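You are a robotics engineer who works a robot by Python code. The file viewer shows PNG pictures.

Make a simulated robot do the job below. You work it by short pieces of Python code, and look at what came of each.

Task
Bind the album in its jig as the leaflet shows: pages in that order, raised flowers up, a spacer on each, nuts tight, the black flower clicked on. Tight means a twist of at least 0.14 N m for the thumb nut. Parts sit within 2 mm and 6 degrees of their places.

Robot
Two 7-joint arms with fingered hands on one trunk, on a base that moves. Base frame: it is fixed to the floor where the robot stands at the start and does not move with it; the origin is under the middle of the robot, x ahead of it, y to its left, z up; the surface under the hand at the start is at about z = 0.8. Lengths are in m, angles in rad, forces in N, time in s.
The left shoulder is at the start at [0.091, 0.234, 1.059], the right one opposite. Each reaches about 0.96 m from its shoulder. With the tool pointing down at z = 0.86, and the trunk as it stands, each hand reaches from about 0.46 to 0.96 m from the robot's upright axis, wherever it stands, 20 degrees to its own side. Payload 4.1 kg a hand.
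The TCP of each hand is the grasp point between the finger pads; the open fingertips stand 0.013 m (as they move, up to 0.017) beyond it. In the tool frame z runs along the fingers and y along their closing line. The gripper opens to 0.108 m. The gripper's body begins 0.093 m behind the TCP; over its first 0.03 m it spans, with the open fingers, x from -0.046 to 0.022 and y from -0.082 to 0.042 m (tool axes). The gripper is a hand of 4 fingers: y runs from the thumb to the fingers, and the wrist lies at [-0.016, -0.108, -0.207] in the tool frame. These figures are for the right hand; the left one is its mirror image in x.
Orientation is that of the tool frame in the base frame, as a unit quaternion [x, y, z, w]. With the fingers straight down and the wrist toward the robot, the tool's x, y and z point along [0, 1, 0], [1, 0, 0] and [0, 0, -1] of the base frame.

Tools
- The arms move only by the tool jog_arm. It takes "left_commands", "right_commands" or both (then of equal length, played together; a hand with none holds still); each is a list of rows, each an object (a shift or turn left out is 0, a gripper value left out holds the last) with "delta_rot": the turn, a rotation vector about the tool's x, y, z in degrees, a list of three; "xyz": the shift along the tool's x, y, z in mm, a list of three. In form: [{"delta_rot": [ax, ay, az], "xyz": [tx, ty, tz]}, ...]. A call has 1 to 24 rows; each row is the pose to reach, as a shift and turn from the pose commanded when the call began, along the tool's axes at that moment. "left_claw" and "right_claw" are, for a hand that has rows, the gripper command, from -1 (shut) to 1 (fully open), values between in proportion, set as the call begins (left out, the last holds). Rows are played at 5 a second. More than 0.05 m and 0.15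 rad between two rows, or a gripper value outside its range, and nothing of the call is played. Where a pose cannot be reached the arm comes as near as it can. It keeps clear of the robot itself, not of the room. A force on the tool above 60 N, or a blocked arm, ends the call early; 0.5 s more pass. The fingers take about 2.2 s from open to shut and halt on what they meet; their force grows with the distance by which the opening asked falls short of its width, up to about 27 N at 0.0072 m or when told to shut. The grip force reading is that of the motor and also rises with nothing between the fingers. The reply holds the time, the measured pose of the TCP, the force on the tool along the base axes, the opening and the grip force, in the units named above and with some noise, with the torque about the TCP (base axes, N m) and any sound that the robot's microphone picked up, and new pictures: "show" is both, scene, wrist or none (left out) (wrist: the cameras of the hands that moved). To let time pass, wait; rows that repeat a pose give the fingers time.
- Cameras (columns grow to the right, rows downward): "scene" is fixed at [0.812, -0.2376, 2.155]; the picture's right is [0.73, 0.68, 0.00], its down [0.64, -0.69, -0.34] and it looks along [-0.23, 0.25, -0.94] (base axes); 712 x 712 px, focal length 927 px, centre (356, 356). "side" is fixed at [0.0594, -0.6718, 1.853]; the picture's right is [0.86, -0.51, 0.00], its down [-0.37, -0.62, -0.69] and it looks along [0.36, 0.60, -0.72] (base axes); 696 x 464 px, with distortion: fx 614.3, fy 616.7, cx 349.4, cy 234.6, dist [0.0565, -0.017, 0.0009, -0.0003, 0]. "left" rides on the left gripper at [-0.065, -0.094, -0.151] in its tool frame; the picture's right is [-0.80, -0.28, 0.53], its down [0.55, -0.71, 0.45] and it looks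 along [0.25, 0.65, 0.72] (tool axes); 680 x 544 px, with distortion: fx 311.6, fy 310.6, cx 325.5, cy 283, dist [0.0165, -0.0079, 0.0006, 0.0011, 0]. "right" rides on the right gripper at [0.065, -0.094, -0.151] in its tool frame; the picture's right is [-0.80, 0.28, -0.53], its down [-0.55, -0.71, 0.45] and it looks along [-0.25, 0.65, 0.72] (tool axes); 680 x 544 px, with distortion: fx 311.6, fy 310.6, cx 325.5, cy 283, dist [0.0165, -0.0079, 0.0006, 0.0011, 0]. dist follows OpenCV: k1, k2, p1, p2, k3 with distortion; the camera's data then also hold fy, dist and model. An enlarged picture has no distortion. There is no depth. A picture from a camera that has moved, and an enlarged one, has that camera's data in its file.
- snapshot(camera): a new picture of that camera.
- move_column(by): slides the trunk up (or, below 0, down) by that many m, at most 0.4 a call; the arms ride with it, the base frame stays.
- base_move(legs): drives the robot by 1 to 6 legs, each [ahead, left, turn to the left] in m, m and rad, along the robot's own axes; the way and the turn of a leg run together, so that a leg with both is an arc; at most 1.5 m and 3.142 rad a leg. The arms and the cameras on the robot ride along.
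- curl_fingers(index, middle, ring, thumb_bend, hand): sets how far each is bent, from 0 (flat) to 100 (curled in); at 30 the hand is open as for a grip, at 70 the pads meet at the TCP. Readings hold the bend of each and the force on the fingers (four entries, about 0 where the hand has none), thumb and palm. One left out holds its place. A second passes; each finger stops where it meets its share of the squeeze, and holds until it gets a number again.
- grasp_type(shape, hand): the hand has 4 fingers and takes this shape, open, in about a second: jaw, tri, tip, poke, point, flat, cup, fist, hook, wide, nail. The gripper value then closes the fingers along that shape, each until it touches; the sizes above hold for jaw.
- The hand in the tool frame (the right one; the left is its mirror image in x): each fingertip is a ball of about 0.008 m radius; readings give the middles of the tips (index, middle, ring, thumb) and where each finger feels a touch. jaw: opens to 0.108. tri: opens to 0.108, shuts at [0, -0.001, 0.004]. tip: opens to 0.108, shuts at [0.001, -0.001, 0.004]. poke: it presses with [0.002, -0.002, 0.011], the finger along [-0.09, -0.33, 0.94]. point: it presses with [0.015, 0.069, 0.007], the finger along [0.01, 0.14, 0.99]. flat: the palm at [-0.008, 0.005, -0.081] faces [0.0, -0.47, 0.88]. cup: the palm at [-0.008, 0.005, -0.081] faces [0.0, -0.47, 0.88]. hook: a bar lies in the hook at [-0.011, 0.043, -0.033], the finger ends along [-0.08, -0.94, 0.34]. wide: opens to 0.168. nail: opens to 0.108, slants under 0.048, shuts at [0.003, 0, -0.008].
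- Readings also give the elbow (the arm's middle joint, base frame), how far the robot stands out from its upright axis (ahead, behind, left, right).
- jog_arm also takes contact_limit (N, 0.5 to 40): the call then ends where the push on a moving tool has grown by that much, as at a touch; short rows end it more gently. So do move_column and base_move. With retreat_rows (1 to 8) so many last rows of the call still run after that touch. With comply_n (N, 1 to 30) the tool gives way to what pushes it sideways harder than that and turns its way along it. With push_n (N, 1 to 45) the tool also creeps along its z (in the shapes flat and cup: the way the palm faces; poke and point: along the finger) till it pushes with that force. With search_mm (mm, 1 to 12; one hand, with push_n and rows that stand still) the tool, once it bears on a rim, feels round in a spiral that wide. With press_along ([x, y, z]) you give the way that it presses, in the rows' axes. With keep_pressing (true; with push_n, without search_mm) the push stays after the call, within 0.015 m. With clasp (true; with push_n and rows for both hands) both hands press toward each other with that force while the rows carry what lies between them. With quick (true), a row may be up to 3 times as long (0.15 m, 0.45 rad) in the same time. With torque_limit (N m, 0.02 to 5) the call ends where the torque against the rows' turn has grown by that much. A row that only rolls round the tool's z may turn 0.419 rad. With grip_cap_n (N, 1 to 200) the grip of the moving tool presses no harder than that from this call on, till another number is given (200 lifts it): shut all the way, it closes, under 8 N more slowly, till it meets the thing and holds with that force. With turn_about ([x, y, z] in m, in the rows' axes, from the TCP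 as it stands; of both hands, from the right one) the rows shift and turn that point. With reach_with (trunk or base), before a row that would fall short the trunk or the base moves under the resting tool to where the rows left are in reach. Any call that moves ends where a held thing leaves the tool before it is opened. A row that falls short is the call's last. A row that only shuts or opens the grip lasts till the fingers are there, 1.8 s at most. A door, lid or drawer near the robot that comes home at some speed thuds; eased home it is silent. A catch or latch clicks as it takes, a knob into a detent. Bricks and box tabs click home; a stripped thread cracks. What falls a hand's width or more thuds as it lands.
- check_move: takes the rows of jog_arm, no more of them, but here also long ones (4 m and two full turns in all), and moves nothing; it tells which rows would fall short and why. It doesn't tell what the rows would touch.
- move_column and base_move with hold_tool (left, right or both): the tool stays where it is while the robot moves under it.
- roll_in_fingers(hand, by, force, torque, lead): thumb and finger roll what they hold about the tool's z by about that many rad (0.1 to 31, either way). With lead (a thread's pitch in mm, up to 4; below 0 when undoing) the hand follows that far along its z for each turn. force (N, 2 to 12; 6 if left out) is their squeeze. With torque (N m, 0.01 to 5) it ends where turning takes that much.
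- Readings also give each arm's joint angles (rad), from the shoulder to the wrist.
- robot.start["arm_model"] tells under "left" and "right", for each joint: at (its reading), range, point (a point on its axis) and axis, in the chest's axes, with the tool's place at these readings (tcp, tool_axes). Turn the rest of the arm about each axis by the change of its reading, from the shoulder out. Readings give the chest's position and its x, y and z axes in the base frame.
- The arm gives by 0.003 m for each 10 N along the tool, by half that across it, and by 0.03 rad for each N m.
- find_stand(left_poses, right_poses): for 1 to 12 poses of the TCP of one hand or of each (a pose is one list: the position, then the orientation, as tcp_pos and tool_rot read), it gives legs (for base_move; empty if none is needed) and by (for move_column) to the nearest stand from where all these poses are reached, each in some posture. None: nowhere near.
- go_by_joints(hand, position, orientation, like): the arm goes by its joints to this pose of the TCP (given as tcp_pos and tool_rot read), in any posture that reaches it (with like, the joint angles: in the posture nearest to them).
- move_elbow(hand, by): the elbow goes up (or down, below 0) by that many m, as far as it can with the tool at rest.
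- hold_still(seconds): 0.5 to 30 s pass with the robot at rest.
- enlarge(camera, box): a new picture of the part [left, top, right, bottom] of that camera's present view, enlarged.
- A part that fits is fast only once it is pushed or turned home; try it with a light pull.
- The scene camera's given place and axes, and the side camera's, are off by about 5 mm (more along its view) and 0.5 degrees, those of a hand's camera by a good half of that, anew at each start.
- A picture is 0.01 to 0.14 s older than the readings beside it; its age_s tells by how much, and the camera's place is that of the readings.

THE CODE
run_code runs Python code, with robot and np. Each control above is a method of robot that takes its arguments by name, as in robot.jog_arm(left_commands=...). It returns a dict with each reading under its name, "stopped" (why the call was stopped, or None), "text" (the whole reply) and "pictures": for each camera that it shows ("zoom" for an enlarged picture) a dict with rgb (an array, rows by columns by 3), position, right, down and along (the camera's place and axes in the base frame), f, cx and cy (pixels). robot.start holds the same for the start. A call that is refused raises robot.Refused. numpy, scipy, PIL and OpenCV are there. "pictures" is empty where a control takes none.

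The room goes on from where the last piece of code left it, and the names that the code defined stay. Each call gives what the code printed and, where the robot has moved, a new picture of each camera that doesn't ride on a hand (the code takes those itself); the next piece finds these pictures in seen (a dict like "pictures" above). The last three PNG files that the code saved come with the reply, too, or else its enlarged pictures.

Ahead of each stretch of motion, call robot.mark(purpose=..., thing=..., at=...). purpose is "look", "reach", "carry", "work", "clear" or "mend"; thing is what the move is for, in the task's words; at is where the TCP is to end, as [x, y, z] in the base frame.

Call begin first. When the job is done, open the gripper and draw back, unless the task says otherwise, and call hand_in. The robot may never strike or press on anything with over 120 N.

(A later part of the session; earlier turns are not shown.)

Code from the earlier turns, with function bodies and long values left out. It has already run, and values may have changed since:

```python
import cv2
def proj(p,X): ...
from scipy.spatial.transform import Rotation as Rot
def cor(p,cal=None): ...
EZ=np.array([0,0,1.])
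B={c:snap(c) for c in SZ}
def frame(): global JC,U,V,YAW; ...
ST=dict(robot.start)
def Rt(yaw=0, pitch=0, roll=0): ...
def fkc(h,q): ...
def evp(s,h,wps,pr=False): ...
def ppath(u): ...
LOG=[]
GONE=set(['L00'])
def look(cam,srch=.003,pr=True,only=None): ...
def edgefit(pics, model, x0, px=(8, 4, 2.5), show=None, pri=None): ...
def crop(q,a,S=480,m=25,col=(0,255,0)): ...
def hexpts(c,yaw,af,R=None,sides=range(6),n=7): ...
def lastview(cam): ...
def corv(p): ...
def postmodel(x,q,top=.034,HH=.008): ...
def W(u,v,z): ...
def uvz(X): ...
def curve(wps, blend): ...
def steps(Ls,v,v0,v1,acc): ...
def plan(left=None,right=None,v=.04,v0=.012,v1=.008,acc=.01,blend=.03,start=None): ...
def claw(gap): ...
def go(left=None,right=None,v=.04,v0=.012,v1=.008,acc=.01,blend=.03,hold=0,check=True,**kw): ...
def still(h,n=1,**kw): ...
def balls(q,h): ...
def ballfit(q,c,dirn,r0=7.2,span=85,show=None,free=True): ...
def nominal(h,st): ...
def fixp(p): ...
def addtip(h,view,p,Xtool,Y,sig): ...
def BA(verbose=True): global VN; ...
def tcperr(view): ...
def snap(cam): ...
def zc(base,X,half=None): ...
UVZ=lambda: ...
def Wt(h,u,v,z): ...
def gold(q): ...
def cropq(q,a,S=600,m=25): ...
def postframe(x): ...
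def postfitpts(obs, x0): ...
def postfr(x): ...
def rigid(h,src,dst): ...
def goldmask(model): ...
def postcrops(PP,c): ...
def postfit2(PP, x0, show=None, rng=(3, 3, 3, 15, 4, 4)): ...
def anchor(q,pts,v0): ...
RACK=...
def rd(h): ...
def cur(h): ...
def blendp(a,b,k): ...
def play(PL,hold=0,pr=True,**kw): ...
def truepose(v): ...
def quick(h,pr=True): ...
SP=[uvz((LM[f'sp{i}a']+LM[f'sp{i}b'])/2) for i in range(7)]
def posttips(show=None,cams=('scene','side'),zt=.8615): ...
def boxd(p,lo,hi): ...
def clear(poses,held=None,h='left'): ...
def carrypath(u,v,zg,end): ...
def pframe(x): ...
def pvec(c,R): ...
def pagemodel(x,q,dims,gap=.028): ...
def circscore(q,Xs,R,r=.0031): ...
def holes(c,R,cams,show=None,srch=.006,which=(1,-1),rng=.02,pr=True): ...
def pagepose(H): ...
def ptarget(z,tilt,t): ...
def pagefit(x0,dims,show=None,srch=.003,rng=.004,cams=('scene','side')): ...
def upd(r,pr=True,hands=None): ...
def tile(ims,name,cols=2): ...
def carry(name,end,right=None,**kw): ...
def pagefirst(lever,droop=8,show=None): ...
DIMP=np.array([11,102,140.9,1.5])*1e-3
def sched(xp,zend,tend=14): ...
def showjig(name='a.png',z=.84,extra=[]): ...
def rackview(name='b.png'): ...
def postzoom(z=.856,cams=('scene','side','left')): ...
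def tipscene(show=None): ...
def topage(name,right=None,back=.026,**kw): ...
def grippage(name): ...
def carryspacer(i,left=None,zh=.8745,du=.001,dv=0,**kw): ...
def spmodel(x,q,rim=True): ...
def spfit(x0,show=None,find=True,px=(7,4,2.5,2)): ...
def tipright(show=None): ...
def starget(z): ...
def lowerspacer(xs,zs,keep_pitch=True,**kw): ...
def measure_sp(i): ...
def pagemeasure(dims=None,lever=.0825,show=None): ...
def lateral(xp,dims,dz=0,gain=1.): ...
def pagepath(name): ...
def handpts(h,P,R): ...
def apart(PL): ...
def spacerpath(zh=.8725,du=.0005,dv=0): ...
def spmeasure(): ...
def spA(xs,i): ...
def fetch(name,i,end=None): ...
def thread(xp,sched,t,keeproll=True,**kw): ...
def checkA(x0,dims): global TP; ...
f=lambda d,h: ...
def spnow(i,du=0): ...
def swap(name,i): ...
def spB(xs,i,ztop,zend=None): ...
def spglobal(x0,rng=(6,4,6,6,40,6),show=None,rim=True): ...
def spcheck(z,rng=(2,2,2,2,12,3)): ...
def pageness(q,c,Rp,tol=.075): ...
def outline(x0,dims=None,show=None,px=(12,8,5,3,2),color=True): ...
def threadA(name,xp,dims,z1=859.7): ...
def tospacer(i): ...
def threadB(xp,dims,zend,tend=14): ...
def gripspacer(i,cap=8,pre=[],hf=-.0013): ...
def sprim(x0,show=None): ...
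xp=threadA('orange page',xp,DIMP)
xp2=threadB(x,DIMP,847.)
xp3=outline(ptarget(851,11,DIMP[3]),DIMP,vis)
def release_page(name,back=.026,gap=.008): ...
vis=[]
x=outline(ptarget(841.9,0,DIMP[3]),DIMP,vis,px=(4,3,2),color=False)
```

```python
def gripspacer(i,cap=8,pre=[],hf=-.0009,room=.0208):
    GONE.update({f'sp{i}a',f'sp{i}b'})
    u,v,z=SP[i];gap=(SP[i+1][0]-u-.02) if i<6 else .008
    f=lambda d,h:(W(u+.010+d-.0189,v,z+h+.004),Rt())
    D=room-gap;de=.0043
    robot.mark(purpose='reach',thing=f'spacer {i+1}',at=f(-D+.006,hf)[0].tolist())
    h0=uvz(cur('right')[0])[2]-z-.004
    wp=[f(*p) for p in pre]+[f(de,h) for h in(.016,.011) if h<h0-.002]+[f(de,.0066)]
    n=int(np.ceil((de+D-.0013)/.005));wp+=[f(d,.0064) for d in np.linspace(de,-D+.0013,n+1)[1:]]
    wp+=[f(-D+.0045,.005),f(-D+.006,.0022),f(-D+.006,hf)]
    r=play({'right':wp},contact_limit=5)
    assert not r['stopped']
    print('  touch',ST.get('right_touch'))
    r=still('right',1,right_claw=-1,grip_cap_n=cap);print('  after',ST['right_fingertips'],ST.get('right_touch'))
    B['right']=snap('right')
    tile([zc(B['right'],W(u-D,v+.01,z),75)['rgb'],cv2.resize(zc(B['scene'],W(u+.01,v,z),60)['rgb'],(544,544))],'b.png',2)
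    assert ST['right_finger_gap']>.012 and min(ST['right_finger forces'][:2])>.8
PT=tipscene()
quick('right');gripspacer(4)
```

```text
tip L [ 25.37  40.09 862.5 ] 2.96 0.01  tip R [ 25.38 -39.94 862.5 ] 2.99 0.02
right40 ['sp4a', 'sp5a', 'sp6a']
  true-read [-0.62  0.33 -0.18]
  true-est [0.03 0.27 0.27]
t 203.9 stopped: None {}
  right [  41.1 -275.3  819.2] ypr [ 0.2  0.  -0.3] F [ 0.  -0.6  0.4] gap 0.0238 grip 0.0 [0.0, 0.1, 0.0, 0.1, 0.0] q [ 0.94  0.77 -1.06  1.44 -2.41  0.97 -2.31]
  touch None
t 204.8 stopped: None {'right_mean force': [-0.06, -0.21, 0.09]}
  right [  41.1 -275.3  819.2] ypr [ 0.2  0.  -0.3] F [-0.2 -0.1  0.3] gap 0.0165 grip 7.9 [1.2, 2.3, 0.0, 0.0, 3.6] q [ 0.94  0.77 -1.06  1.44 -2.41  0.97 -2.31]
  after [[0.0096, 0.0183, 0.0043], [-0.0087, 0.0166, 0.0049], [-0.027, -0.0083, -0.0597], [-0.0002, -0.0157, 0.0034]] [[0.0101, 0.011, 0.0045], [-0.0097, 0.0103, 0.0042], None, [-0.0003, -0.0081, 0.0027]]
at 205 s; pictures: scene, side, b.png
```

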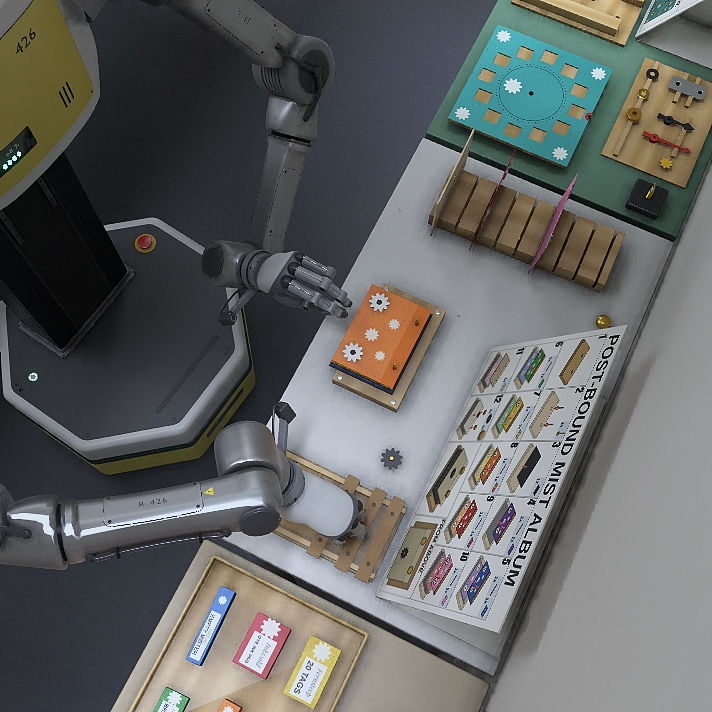

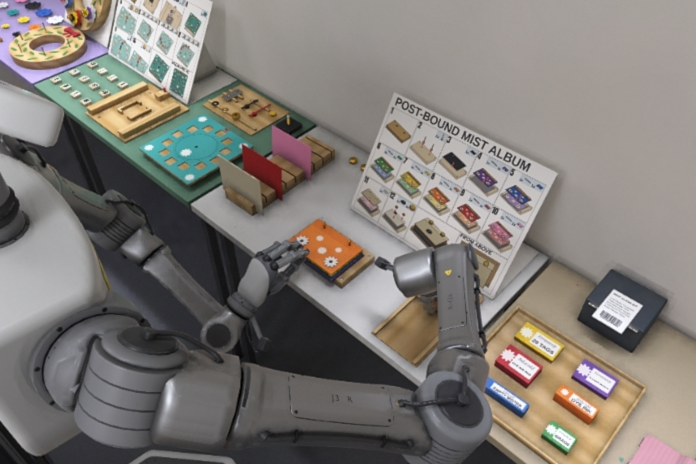

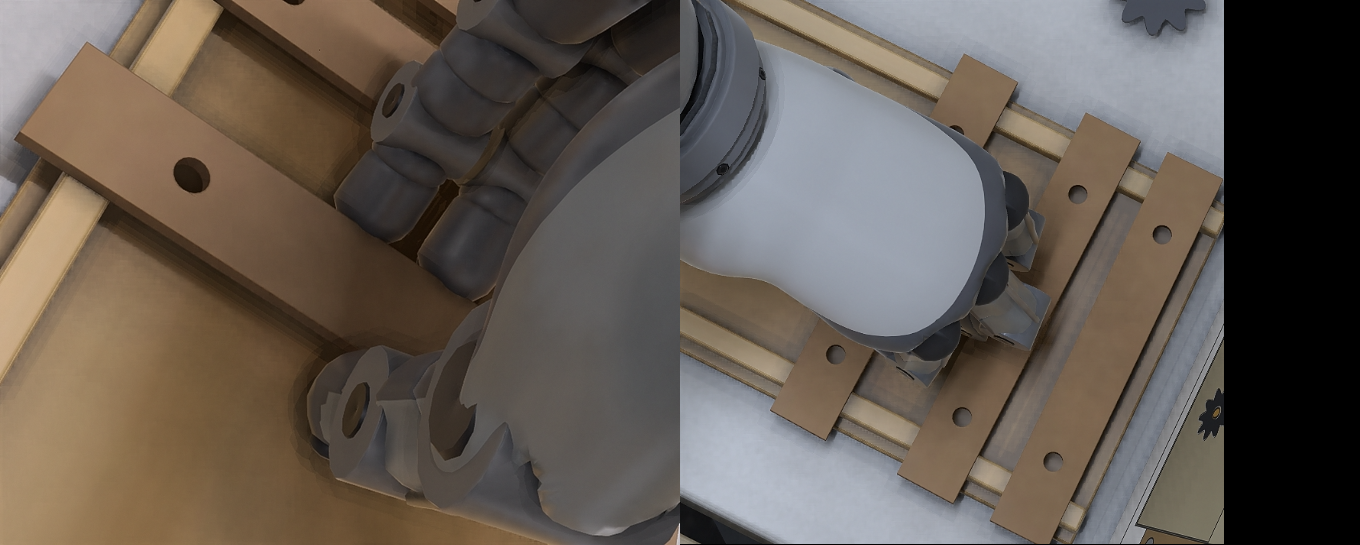

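```python
xs=swap('red',4);print(xs-starget(xs[2]),ST.get('right_touch'))
```

```text
apart (np.float64(0.085), 8, 16) {}
t 209.2 stopped: None {}
  left [ 47.8 279.3 921.1] ypr [ 1.4  0.1 -0.1] F [ 0.5 -0.2 -0.5] gap 0.0102 grip 0.1 [0.0, 0.1, 0.0, 0.0, 0.1] q [ 0.61  1.28 -0.9   2.03  0.64 -1.09  1.22]
  right [ 25.9  -0.1 870.9] ypr [ 1.2  0.1 -0.2] F [-0.8  0.5 -0.6] gap 0.0157 grip 8.3 [3.1, 3.7, 0.0, 0.1, 7.0] q [ 1.16  0.28 -1.11  1.37 -2.57  1.32 -2.01]
  spacer [ 26.62  -0.24 869.06  -1.86   0.     0.12] [ 26.4   -0.14 869.2   -1.61   1.49   0.8 ] 0.21
[ 1.0314 -0.2154  0.     -1.6182  1.4881  0.8042] [[0.0092, 0.011, 0.0039], [-0.0091, 0.01, 0.0048], None, [0.0001, -0.0092, 0.0033]]
at 209 s; pictures: scene, side, b.png
```

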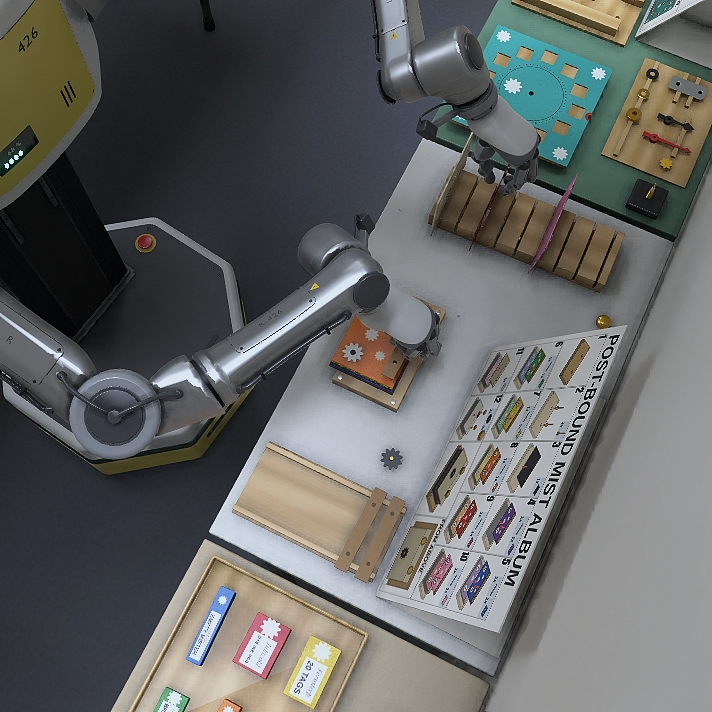

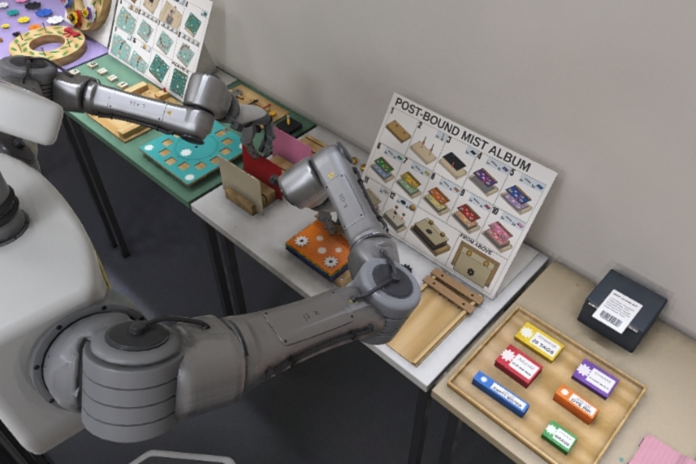

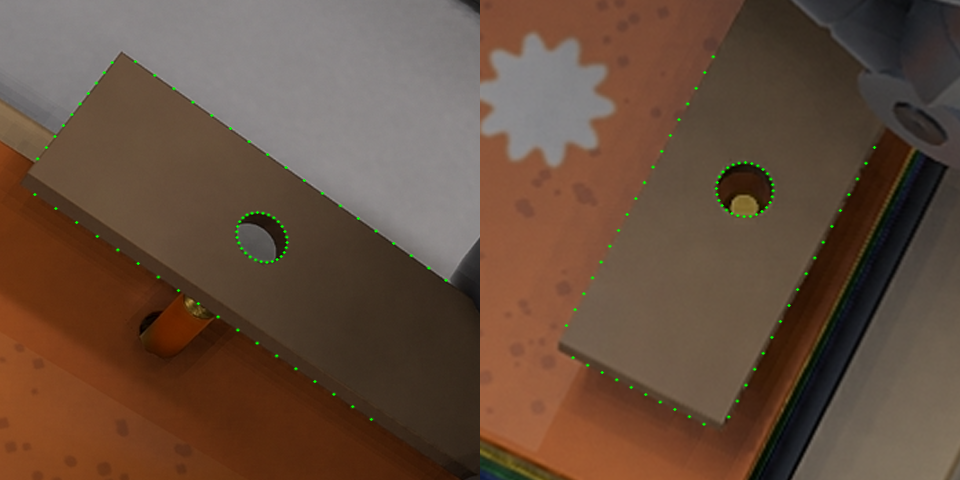

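```python
xs=spA(xs,4);print(ST.get('right_touch'))
```

```text
t 210.5 stopped: None {}
  right [ 24.4   0.  863. ] ypr [ 2.6  0.2 -0.7] F [-0.1  0.6 -0.2] gap 0.0157 grip 8.4 [3.0, 3.7, 0.1, 0.1, 6.7] q [ 1.16  0.28 -1.12  1.36 -2.57  1.3  -2.03]
  spacer [ 25.37   0.07 860.5    0.     0.     0.  ] [ 25.52  -0.21 861.    -0.19   1.     0.2 ] 0.19
  off [ 0.14 -0.29  0.5  -0.2   1.    0.2 ]
[[0.0079, 0.011, 0.0043], [-0.0083, 0.0099, 0.0039], None, [0.0001, -0.0095, 0.0028]]
at 211 s; pictures: scene, side, b.png
```

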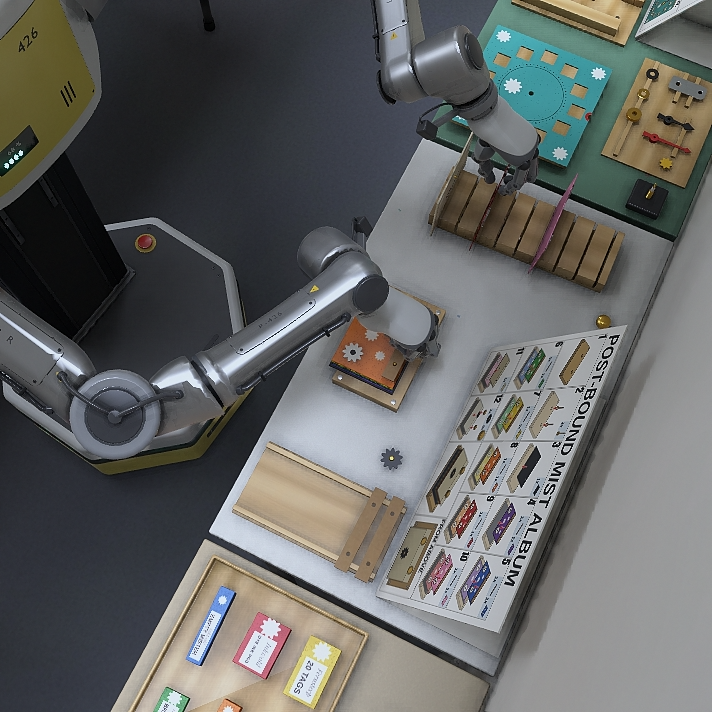

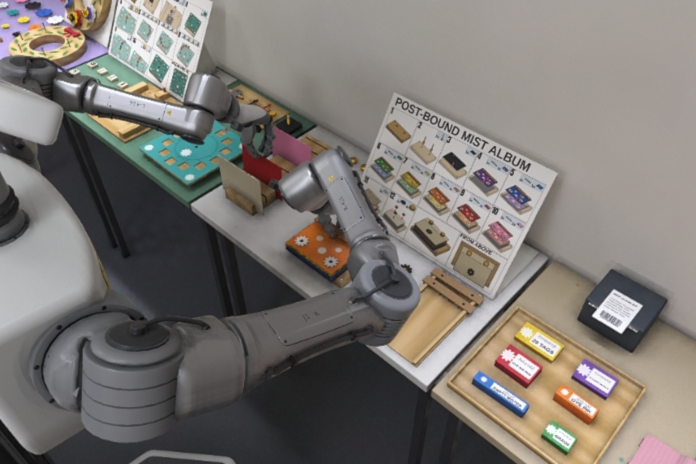

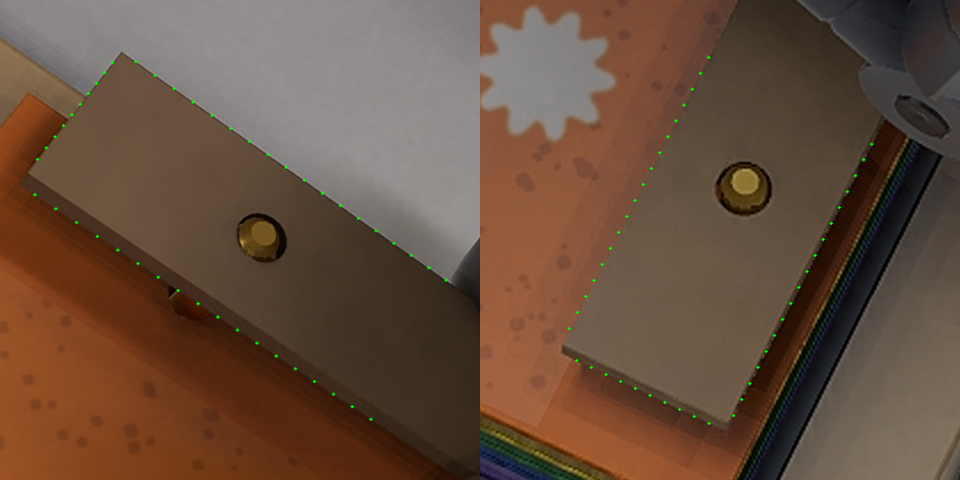

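```python
xs=spB(xs,4,841.9)
for i in(5,6):measure_sp(i)
B['left']=snap('left');u,v,z=RACK['red']
q=cor(zc(B['left'],W(u,v,z),80));im=q['rgb'].copy()
for s in np.linspace(-.07,.07,15):
    a=proj(q,W(u-s*.028,v+s,z));cv2.circle(im,(int(a[0]),int(a[1])),2,(0,255,0),-1)
tile([im,cv2.resize(zc(B['scene'],W(u,v,z),60)['rgb'],(544,544))],'a.png',2)
```

```text
t 211.8 stopped: None {}
  right [ 23.7  -0.2 855.3] ypr [ 2.6  0.2 -0.7] F [ 0.5 -0.  -0.6] gap 0.0153 grip 8.1 [3.3, 3.7, 0.0, 0.0, 6.7] q [ 1.15  0.27 -1.13  1.35 -2.58  1.29 -2.03]
  spacer [ 25.37   0.07 853.16   0.     0.     0.  ] [ 24.66   0.31 853.35   0.05   0.71  -0.29] 0.19
t 213.3 stopped: None {'right_mean force': [0.21, 0.03, -0.06]}
  right [ 23.8  -0.3 855.4] ypr [ 2.6  0.2 -0.7] F [-0.4  0.1 -0.4] gap 0.0212 grip 0.1 [0.1, 0.0, 0.0, 0.0, 0.0] q [ 1.15  0.27 -1.13  1.35 -2.58  1.29 -2.03]
  spacer [ 25.37   0.07 844.9    0.     0.     0.  ] [ 25.34   0.46 845.4   -0.26   8.82  -0.51] 0.37
  spacer 5 [  85.25 -275.08  815.02] yaw -1.42
  spacer 6 [ 116.22 -274.83  815.02] yaw 0.02
at 213 s; pictures: scene, side, b.png, a.png
```

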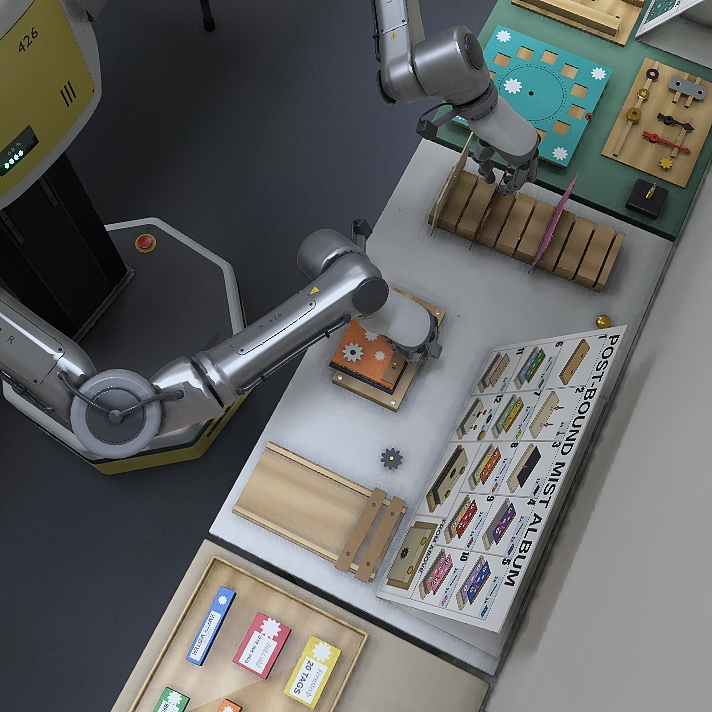

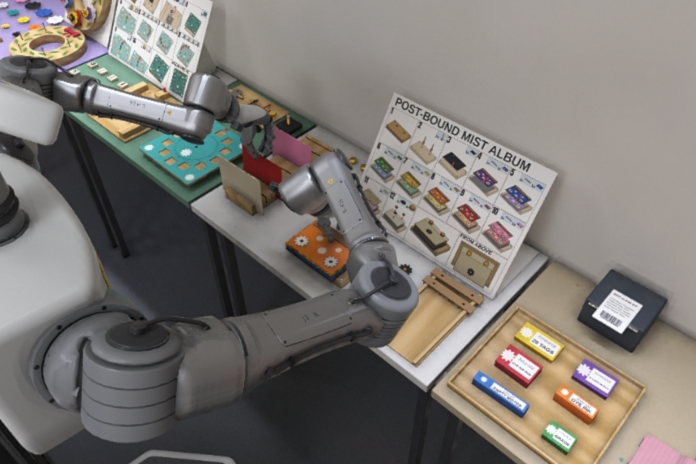

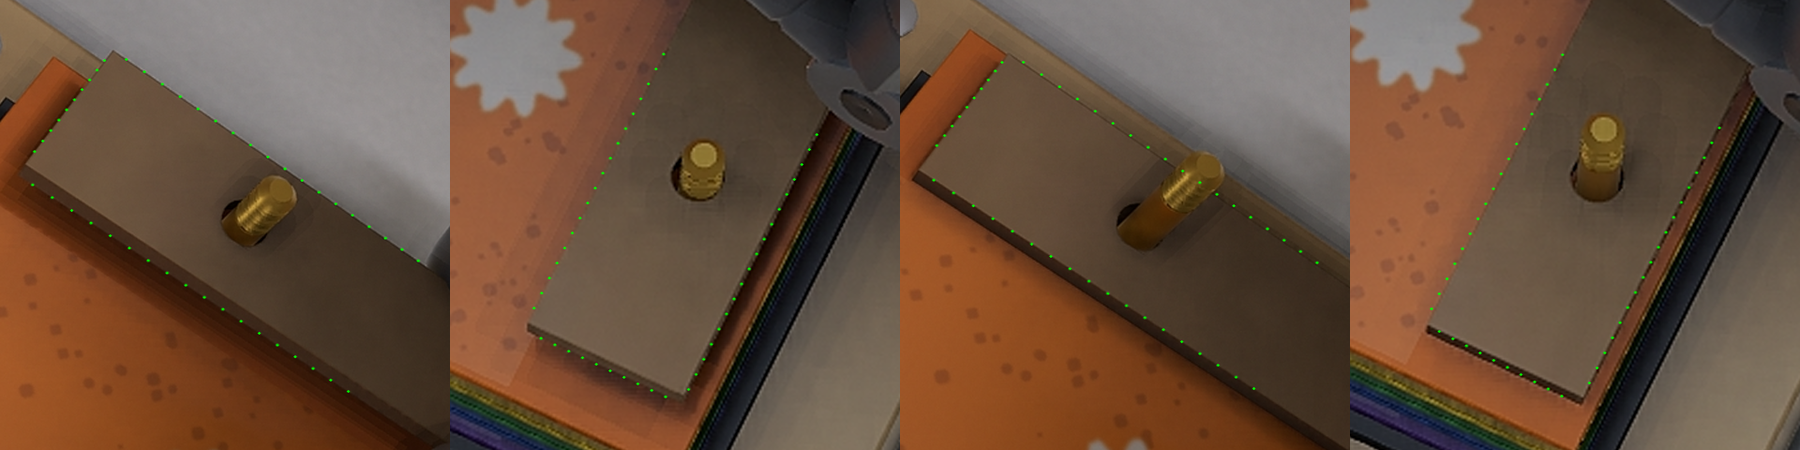

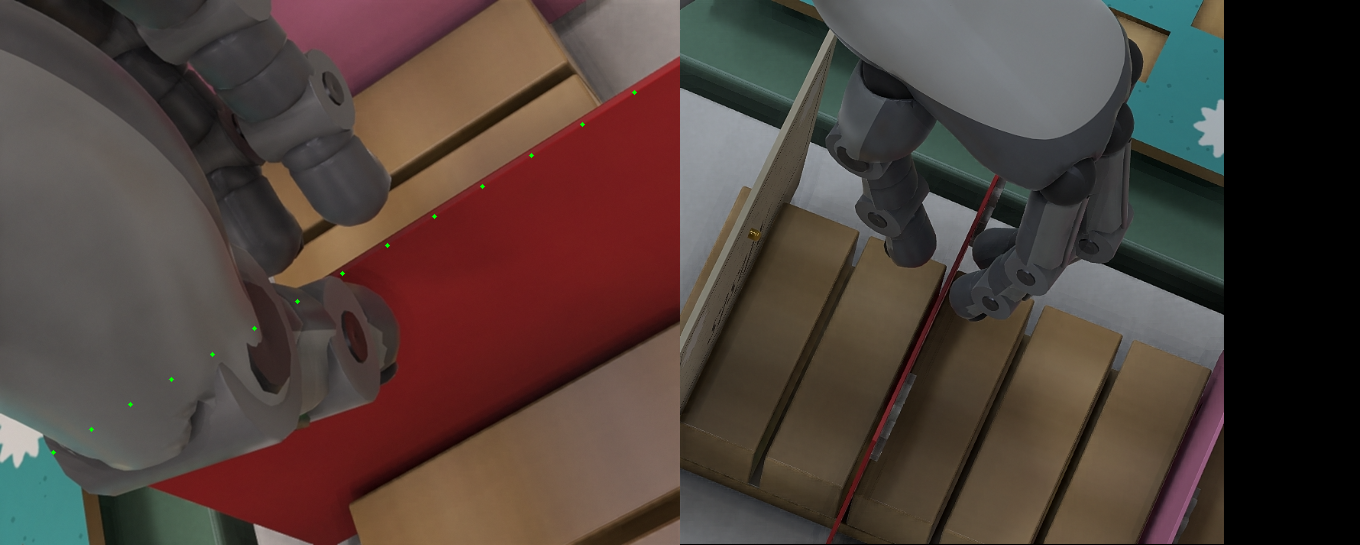

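```python
def Rp(yaw,pitch,roll):return Rot.from_rotvec(EZ*np.radians(yaw)).as_matrix()@Rot.from_rotvec(U*np.radians(roll)).as_matrix()@Rt(0,pitch)
fetch('red',5,end=(W(-.0595,.001,.882),Rp(-.5,90,2.3)))
vis=[];xp=pagemeasure(show=vis);print(xp-ptarget(xp[2],xp[4],DIMP[3]));tile([cv2.resize(v,(300,300)) for v in vis],'b.png',6)
```

```text
t 214.5 stopped: None {}
  left [ 47.7 278.6 904.9] ypr [ 1.4 -0.  -0.2] F [ 0.2  0.  -1. ] gap 0.0102 grip 0.1 [0.0, 0.0, 0.1, 0.1, 0.1] q [ 0.59  1.26 -0.91  2.01  0.61 -1.07  1.22]
t 216.0 stopped: None {'left_mean force': [0.34, -0.03, 0.23]}
  left [ 47.7 278.5 905.1] ypr [ 1.4  0.1 -0.1] F [-0.1 -0.4  0.7] gap 0.0 grip 14.6 [7.4, 5.5, 0.1, 0.0, 13.0] q [ 0.59  1.26 -0.91  2.01  0.61 -1.07  1.22]
[[-0.0092, 0.0055, 0.0034], [0.0105, 0.0061, 0.0023], [0.0268, -0.0074, -0.0658], [-0.0011, -0.0069, 0.0028]] [[-0.0092, -0.0006, 0.0043], [0.01, 0.0005, 0.0025], None, [-0.0013, -0.002, 0.0027]]
  apart (np.float64(0.077), 8, 20)
  clear {'table': (0.006, 0)}
t 221.7 stopped: None {}
  left [-59.8   0.6 882.9] ypr [-0.7 89.8  2.4] F [-0.8  0.5 -1.5] gap 0.0 grip 14.5 [6.6, 5.0, 0.0, 0.1, 11.8] q [ 0.51  0.49 -1.46  1.34 -1.58 -1.74  2.14]
  right [  83.8 -273.9  839.9] ypr [ 0.3 -0.1 -0.4] F [-0.2  0.1  0. ] gap 0.0212 grip 0.1 [0.1, 0.0, 0.0, 0.0, 0.0] q [ 1.    0.71 -1.03  1.29 -2.33  0.96 -2.43]
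  hole [ 25.24  41.34 871.54] res [0.03 0.03] [[6.23, 0.02], [6.13, 0.06]]
  hole [ 25.5  -38.64 869.21] res [0.04 0.04] [[6.19, 0.03], [6.06, 0.04]]
  page [ 25.37   1.35 870.37   0.45   9.08   1.69] [ 25.35   1.36 870.41   0.45   8.94   1.69] pitch 80.02 res 0.18
[-0.135   1.29    0.      0.4462  0.      1.6944]
at 222 s; pictures: scene, side, b.png
```

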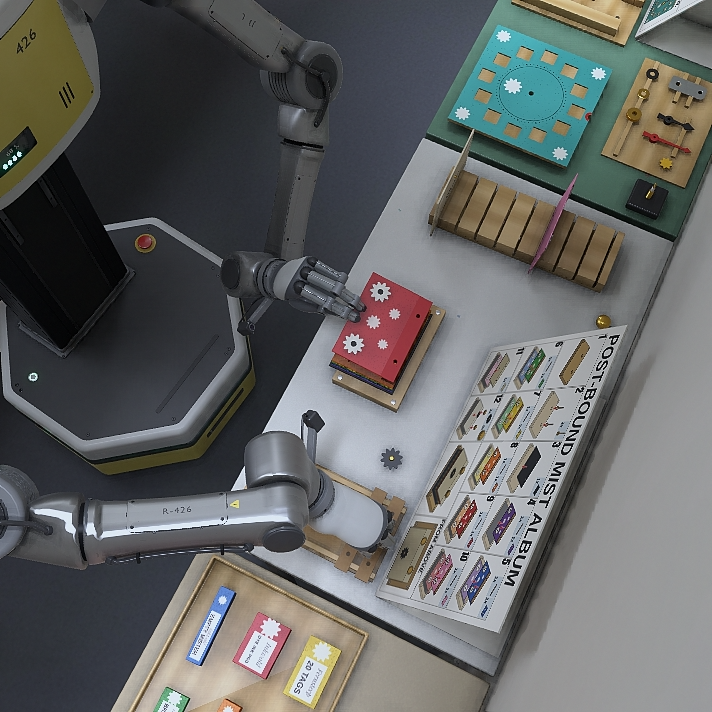

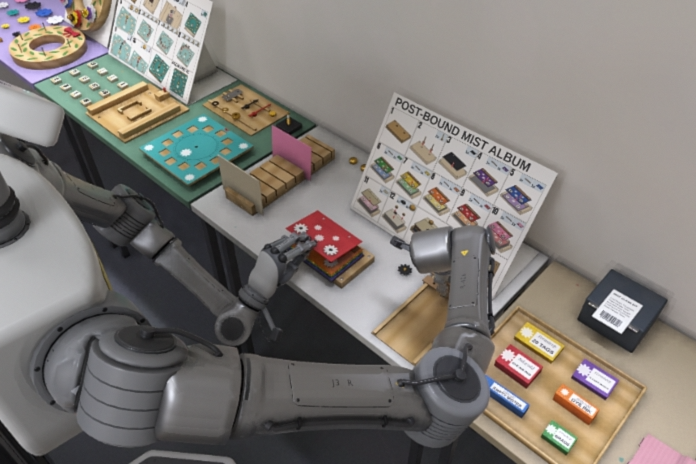

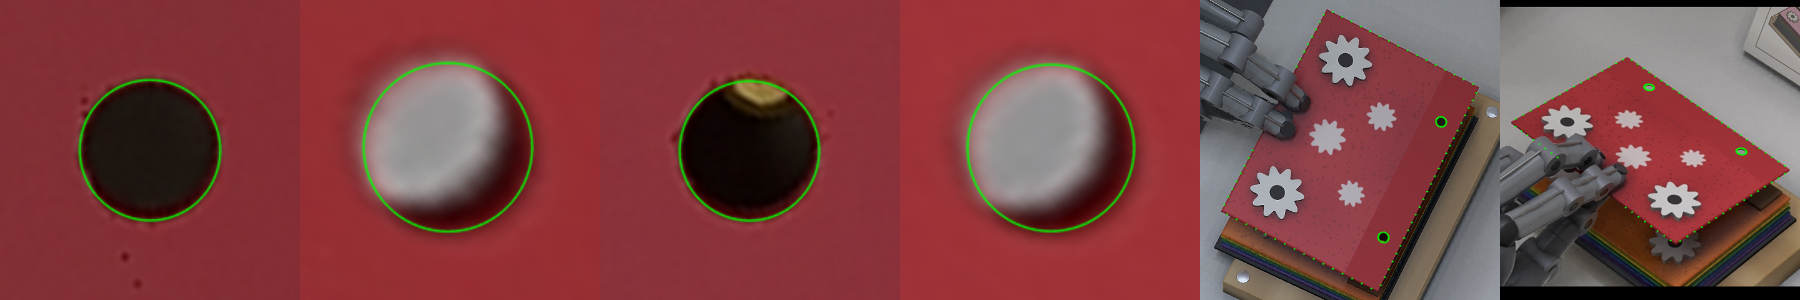

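```python
def threadA(name,xp,dims,z1=859.7,tl=None,g=.8):
    robot.mark(purpose='carry',thing=name+' onto the posts',at=W(-.06,0,.872).tolist())
    tl=tl or float(np.clip(xp[4],8,13));t=dims[3]*1e3;zh=862.5+t+2.3
    d=xp-ptarget(xp[2],xp[4],dims[3]);big=np.hypot(d[0],d[1])+abs(d[3])*1.5+max(abs(xp[5])-1.2,0)+abs(xp[4]-tl)*.3;print('  off',np.round(d,2),big)
    if big>3.0 or xp[2]>877:
        zs=[z for z in(874,870) if zh+2.5<z<xp[2]-1.5]+[zh+1]
        thread(xp,[(z,tl) for z in zs],dims[3]);x0=ptarget(zh+1,tl,dims[3]);xp=outline(x0,dims);d=xp-ptarget(xp[2],xp[4],dims[3]);print('  off',np.round(d,2));tl=max(xp[4],tl-1)
    xp=xp.copy();xp[[1,3]]-=(1-g)*d[[1,3]]
    zs=[xp[2]-.7]+[z for z in(870,867.5,865,862.5) if z<xp[2]-2]+[min(z1,xp[2]-1)]
    r=thread(xp,[(z,tl) for z in zs],dims[3],contact_limit=3);assert not r['stopped']
    return checkA(ptarget(z1,tl,dims[3]),dims)
xp=threadA('red page',xp,DIMP)
```

```text
off [-0.14  1.29  0.    0.45  0.    1.69] 2.4606985257692595
t 223.2 stopped: None {}
  left [-58.7  -0.5 871.4] ypr [-0.6 90.   1.8] F [-0.2 -0.3 -0.2] gap 0.0 grip 15.2 [6.7, 4.5, 0.1, 0.0, 11.5] q [ 0.5   0.47 -1.46  1.3  -1.59 -1.75  2.17]
  tip L [ 25.31  40.09 862.5 ] 3.0 0.02  tip R [ 25.36 -39.94 862.5 ] 2.99 0.01
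  outline [ 25.67  -0.1  859.3   -0.35   9.07   1.08] 0.24
  off target [ 0.18 -0.18 -0.4  -0.36  0.    1.08]
at 223 s; pictures: scene, side, b.png
```

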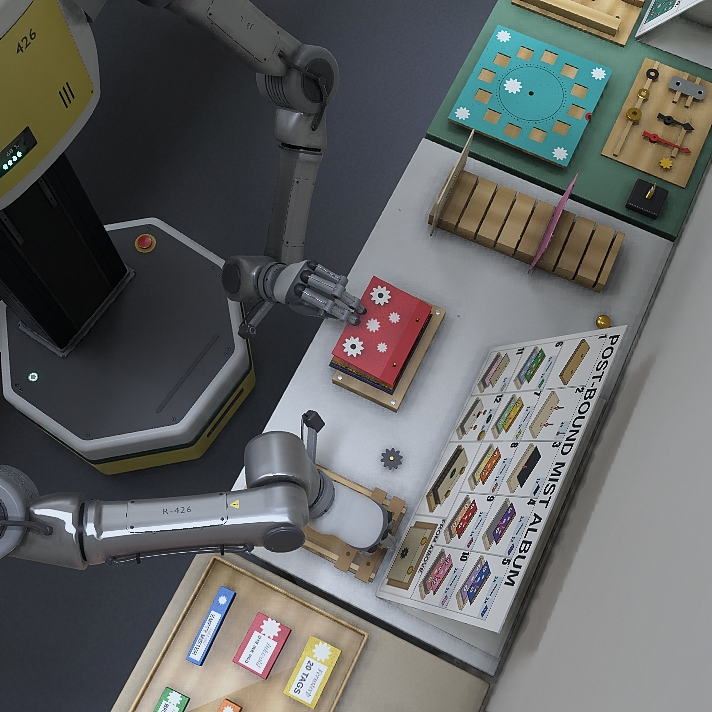

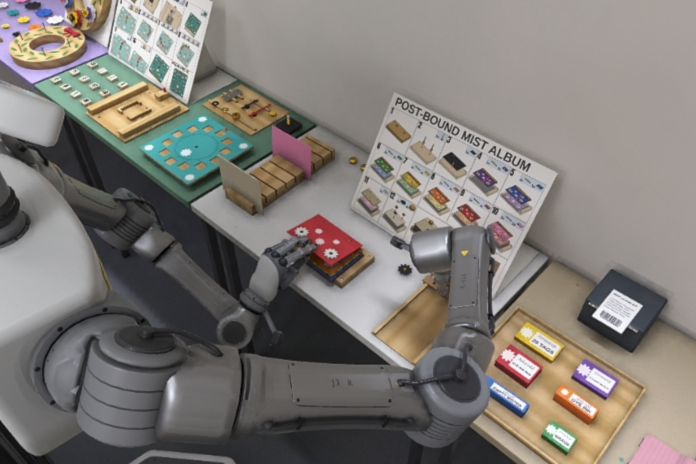

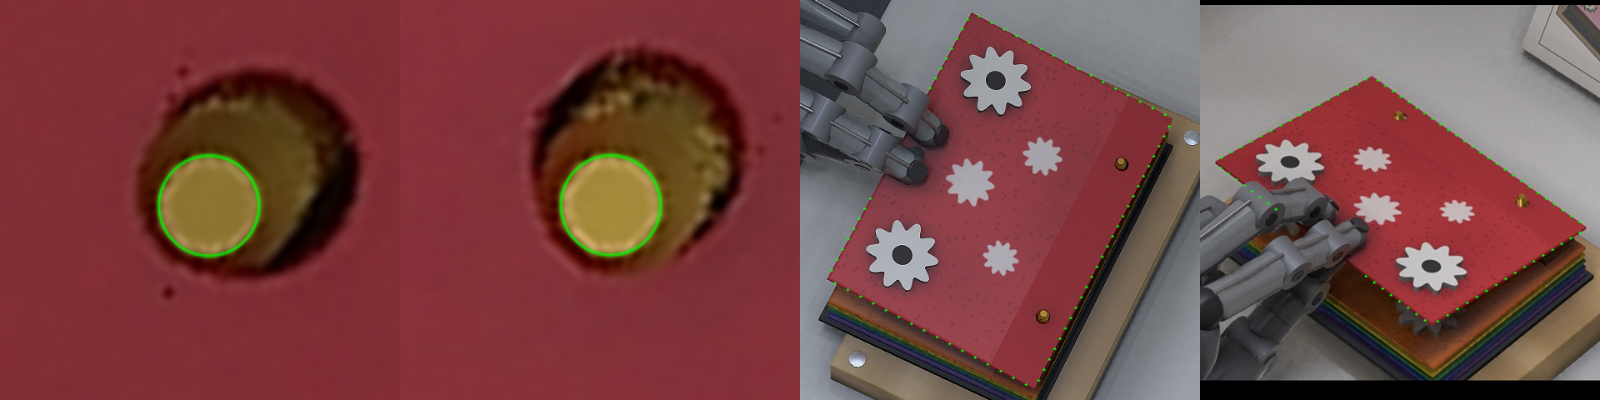

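```python
x=xp.copy();x[3]=.6*xp[3]
xp2=threadB(x,DIMP,852.,tend=12.5);print(xp2-ptarget(852,12.5,DIMP[3]));TP=tipscene()
```

```text
t 224.7 stopped: None {}
  left [-59.1   0.2 868.1] ypr [-0.6 86.7  1.8] F [ 0.4 -0.3  0.2] gap 0.0 grip 14.9 [6.6, 5.1, 0.1, 0.0, 11.7] q [ 0.49  0.48 -1.46  1.34 -1.55 -1.72  2.15]
  outline [ 25.1   -0.38 852.44   0.17  12.22   0.89] 0.28
[-0.431  -0.4504  0.4404  0.1671 -0.2788  0.8943]
  tip L [ 25.25  40.08 862.5 ] 3.0 0.01  tip R [ 25.33 -39.94 862.5 ] 2.99 0.02
at 225 s; pictures: scene, side, a.png
```

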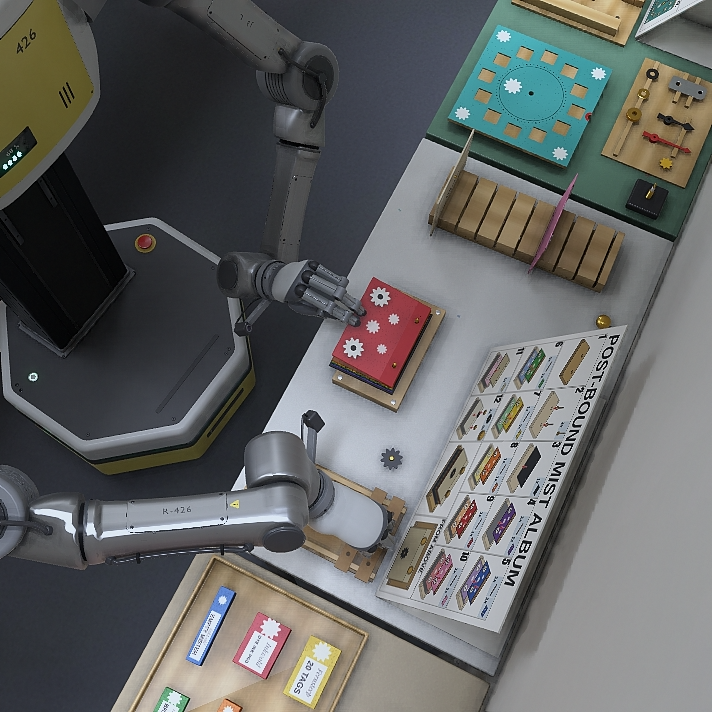

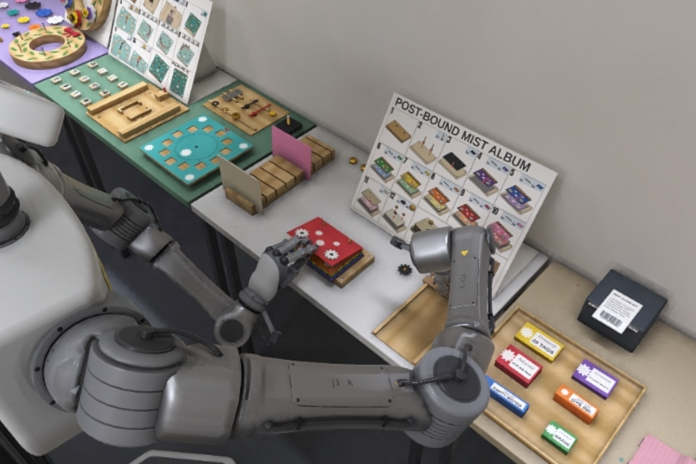

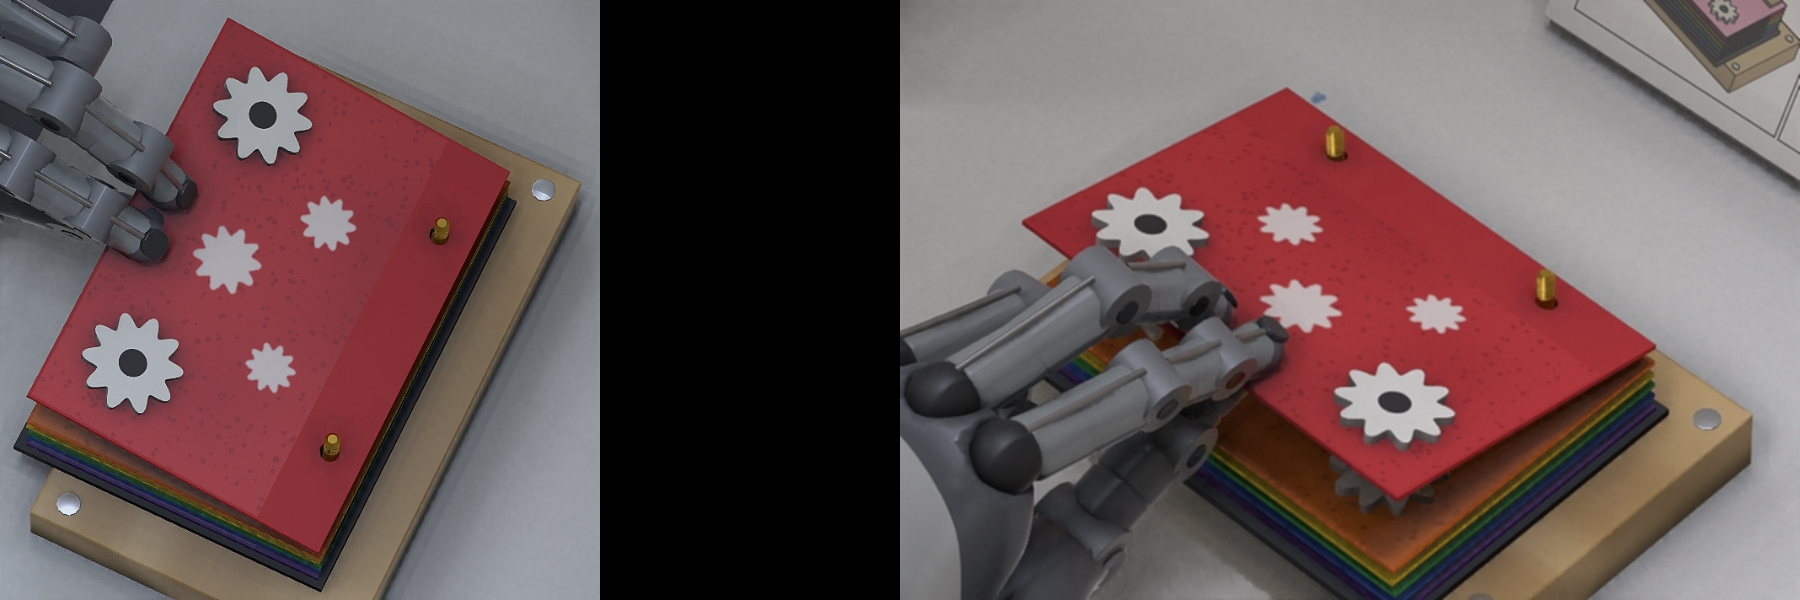

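```python
release_page('red page')
vis=[];x=outline(ptarget(846.4,0,DIMP[3]),DIMP,vis,px=(4,3,2),color=False)
showjig(z=.846)
print(ST['right_fingertips'],ST['right_finger_gap'])
for l in LOG[-45:]:
    if .02<l['right_finger_gap']<.03:print(l['t'],l['right_finger_gap'],l['right_fingertips'][0],l['right_fingertips'][1],l['right_fingertips'][3])
```

```text
t 226.0 stopped: None {'left_mean force': [0.12, 0.14, -0.28]}
  left [-59.1   0.4 868.1] ypr [-0.6 86.9  1.7] F [ 0.1  0.1 -0.7] gap 0.0078 grip 0.0 [0.0, 0.1, 0.1, 0.0, 0.1] q [ 0.49  0.48 -1.46  1.34 -1.55 -1.72  2.15]
t 227.3 stopped: None {}
  left [-85.   -0.3 871.4] ypr [-0.7 86.7  1.7] F [ 0.2 -0.1  0. ] gap 0.0085 grip 0.0 [0.0, 0.1, 0.1, 0.0, 0.1] q [ 0.44  0.49 -1.45  1.4  -1.6  -1.72  2.11]
  outline [ 25.61   0.88 846.14   0.39   0.62  -0.45] 0.27
[[0.0095, 0.0194, 0.0036], [-0.0087, 0.0199, 0.0049], [-0.0266, -0.0069, -0.0602], [-0.0005, -0.0199, 0.004]] 0.0212
157.1 0.0253 [0.0091, 0.0192, 0.004] [-0.0101, 0.0189, 0.0041] [-0.0008, -0.0198, 0.0033]
159.2 0.0247 [0.0093, 0.0203, 0.0051] [-0.0101, 0.0189, 0.0041] [-0.0008, -0.0198, 0.0033]
160.1 0.0247 [0.0093, 0.0203, 0.0051] [-0.0101, 0.0189, 0.0041] [-0.0008, -0.0198, 0.0033]
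165.7 0.0247 [0.0093, 0.0203, 0.0051] [-0.0101, 0.0189, 0.0041] [-0.0008, -0.0198, 0.0033]
166.8 0.0247 [0.0093, 0.0203, 0.0051] [-0.0101, 0.0189, 0.0041] [-0.0008, -0.0198, 0.0033]
167.9 0.0247 [0.0093, 0.0203, 0.0051] [-0.0101, 0.0189, 0.0041] [-0.0008, -0.0198, 0.0033]
170.1 0.0247 [0.0093, 0.0203, 0.0051] [-0.0101, 0.0189, 0.0041] [-0.0008, -0.0198, 0.0033]
171.7 0.0247 [0.0093, 0.0203, 0.0051] [-0.0101, 0.0189, 0.0041] [-0.0008, -0.0198, 0.0033]
173.2 0.0247 [0.0093, 0.0203, 0.0051] [-0.0101, 0.0189, 0.0041] [-0.0008, -0.0198, 0.0033]
175.3 0.0247 [0.0093, 0.0203, 0.0051] [-0.0099, 0.0178, 0.0032] [-0.0008, -0.0198, 0.0033]
186.7 0.0251 [0.0095, 0.0202, 0.0044] [-0.0081, 0.0189, 0.0036] [-0.0011, -0.0209, 0.0028]
187.8 0.0237 [0.0095, 0.0202, 0.0044] [-0.0081, 0.0189, 0.0036] [-0.0015, -0.0202, 0.0029]
188.7 0.0237 [0.0095, 0.0202, 0.0044] [-0.0081, 0.0189, 0.0036] [-0.0015, -0.0202, 0.0029]
194.6 0.0237 [0.0095, 0.0202, 0.0044] [-0.0081, 0.0189, 0.0036] [-0.0015, -0.0202, 0.0029]
195.5 0.0237 [0.0095, 0.0202, 0.0044] [-0.0081, 0.0189, 0.0036] [-0.0015, -0.0202, 0.0029]
196.6 0.0237 [0.0095, 0.0202, 0.0044] [-0.0081, 0.0189, 0.0036] [-0.0015, -0.0202, 0.0029]
198.5 0.0237 [0.0095, 0.0202, 0.0044] [-0.0081, 0.0189, 0.0036] [-0.0015, -0.0202, 0.0029]
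199.2 0.0237 [0.0095, 0.0202, 0.0044] [-0.0081, 0.0189, 0.0036] [-0.0015, -0.0202, 0.0029]
200.3 0.0237 [0.0095, 0.0202, 0.0044] [-0.0081, 0.0189, 0.0036] [-0.0015, -0.0202, 0.0029]
201.6 0.0237 [0.0095, 0.0202, 0.0044] [-0.0081, 0.0189, 0.0036] [-0.0015, -0.0202, 0.0029]
203.9 0.0238 [0.0095, 0.0202, 0.0044] [-0.0081, 0.0189, 0.0036] [-0.0015, -0.0202, 0.0029]
213.3 0.0212 [0.0095, 0.0194, 0.0036] [-0.0087, 0.0199, 0.0049] [-0.0005, -0.0199, 0.004]
214.5 0.0212 [0.0095, 0.0194, 0.0036] [-0.0087, 0.0199, 0.0049] [-0.0005, -0.0199, 0.004]
216.0 0.0212 [0.0095, 0.0194, 0.0036] [-0.0087, 0.0199, 0.0049] [-0.0005, -0.0199, 0.004]
221.7 0.0212 [0.0095, 0.0194, 0.0036] [-0.0087, 0.0199, 0.0049] [-0.0005, -0.0199, 0.004]
223.2 0.0212 [0.0095, 0.0194, 0.0036] [-0.0087, 0.0199, 0.0049] [-0.0005, -0.0199, 0.004]
224.7 0.0212 [0.0095, 0.0194, 0.0036] [-0.0087, 0.0199, 0.0049] [-0.0005, -0.0199, 0.004]
226.0 0.0212 [0.0095, 0.0194, 0.0036] [-0.0087, 0.0199, 0.0049] [-0.0005, -0.0199, 0.004]
227.3 0.0212 [0.0095, 0.0194, 0.0036] [-0.0087, 0.0199, 0.0049] [-0.0005, -0.0199, 0.004]
at 227 s; pictures: scene, side, a.png
```

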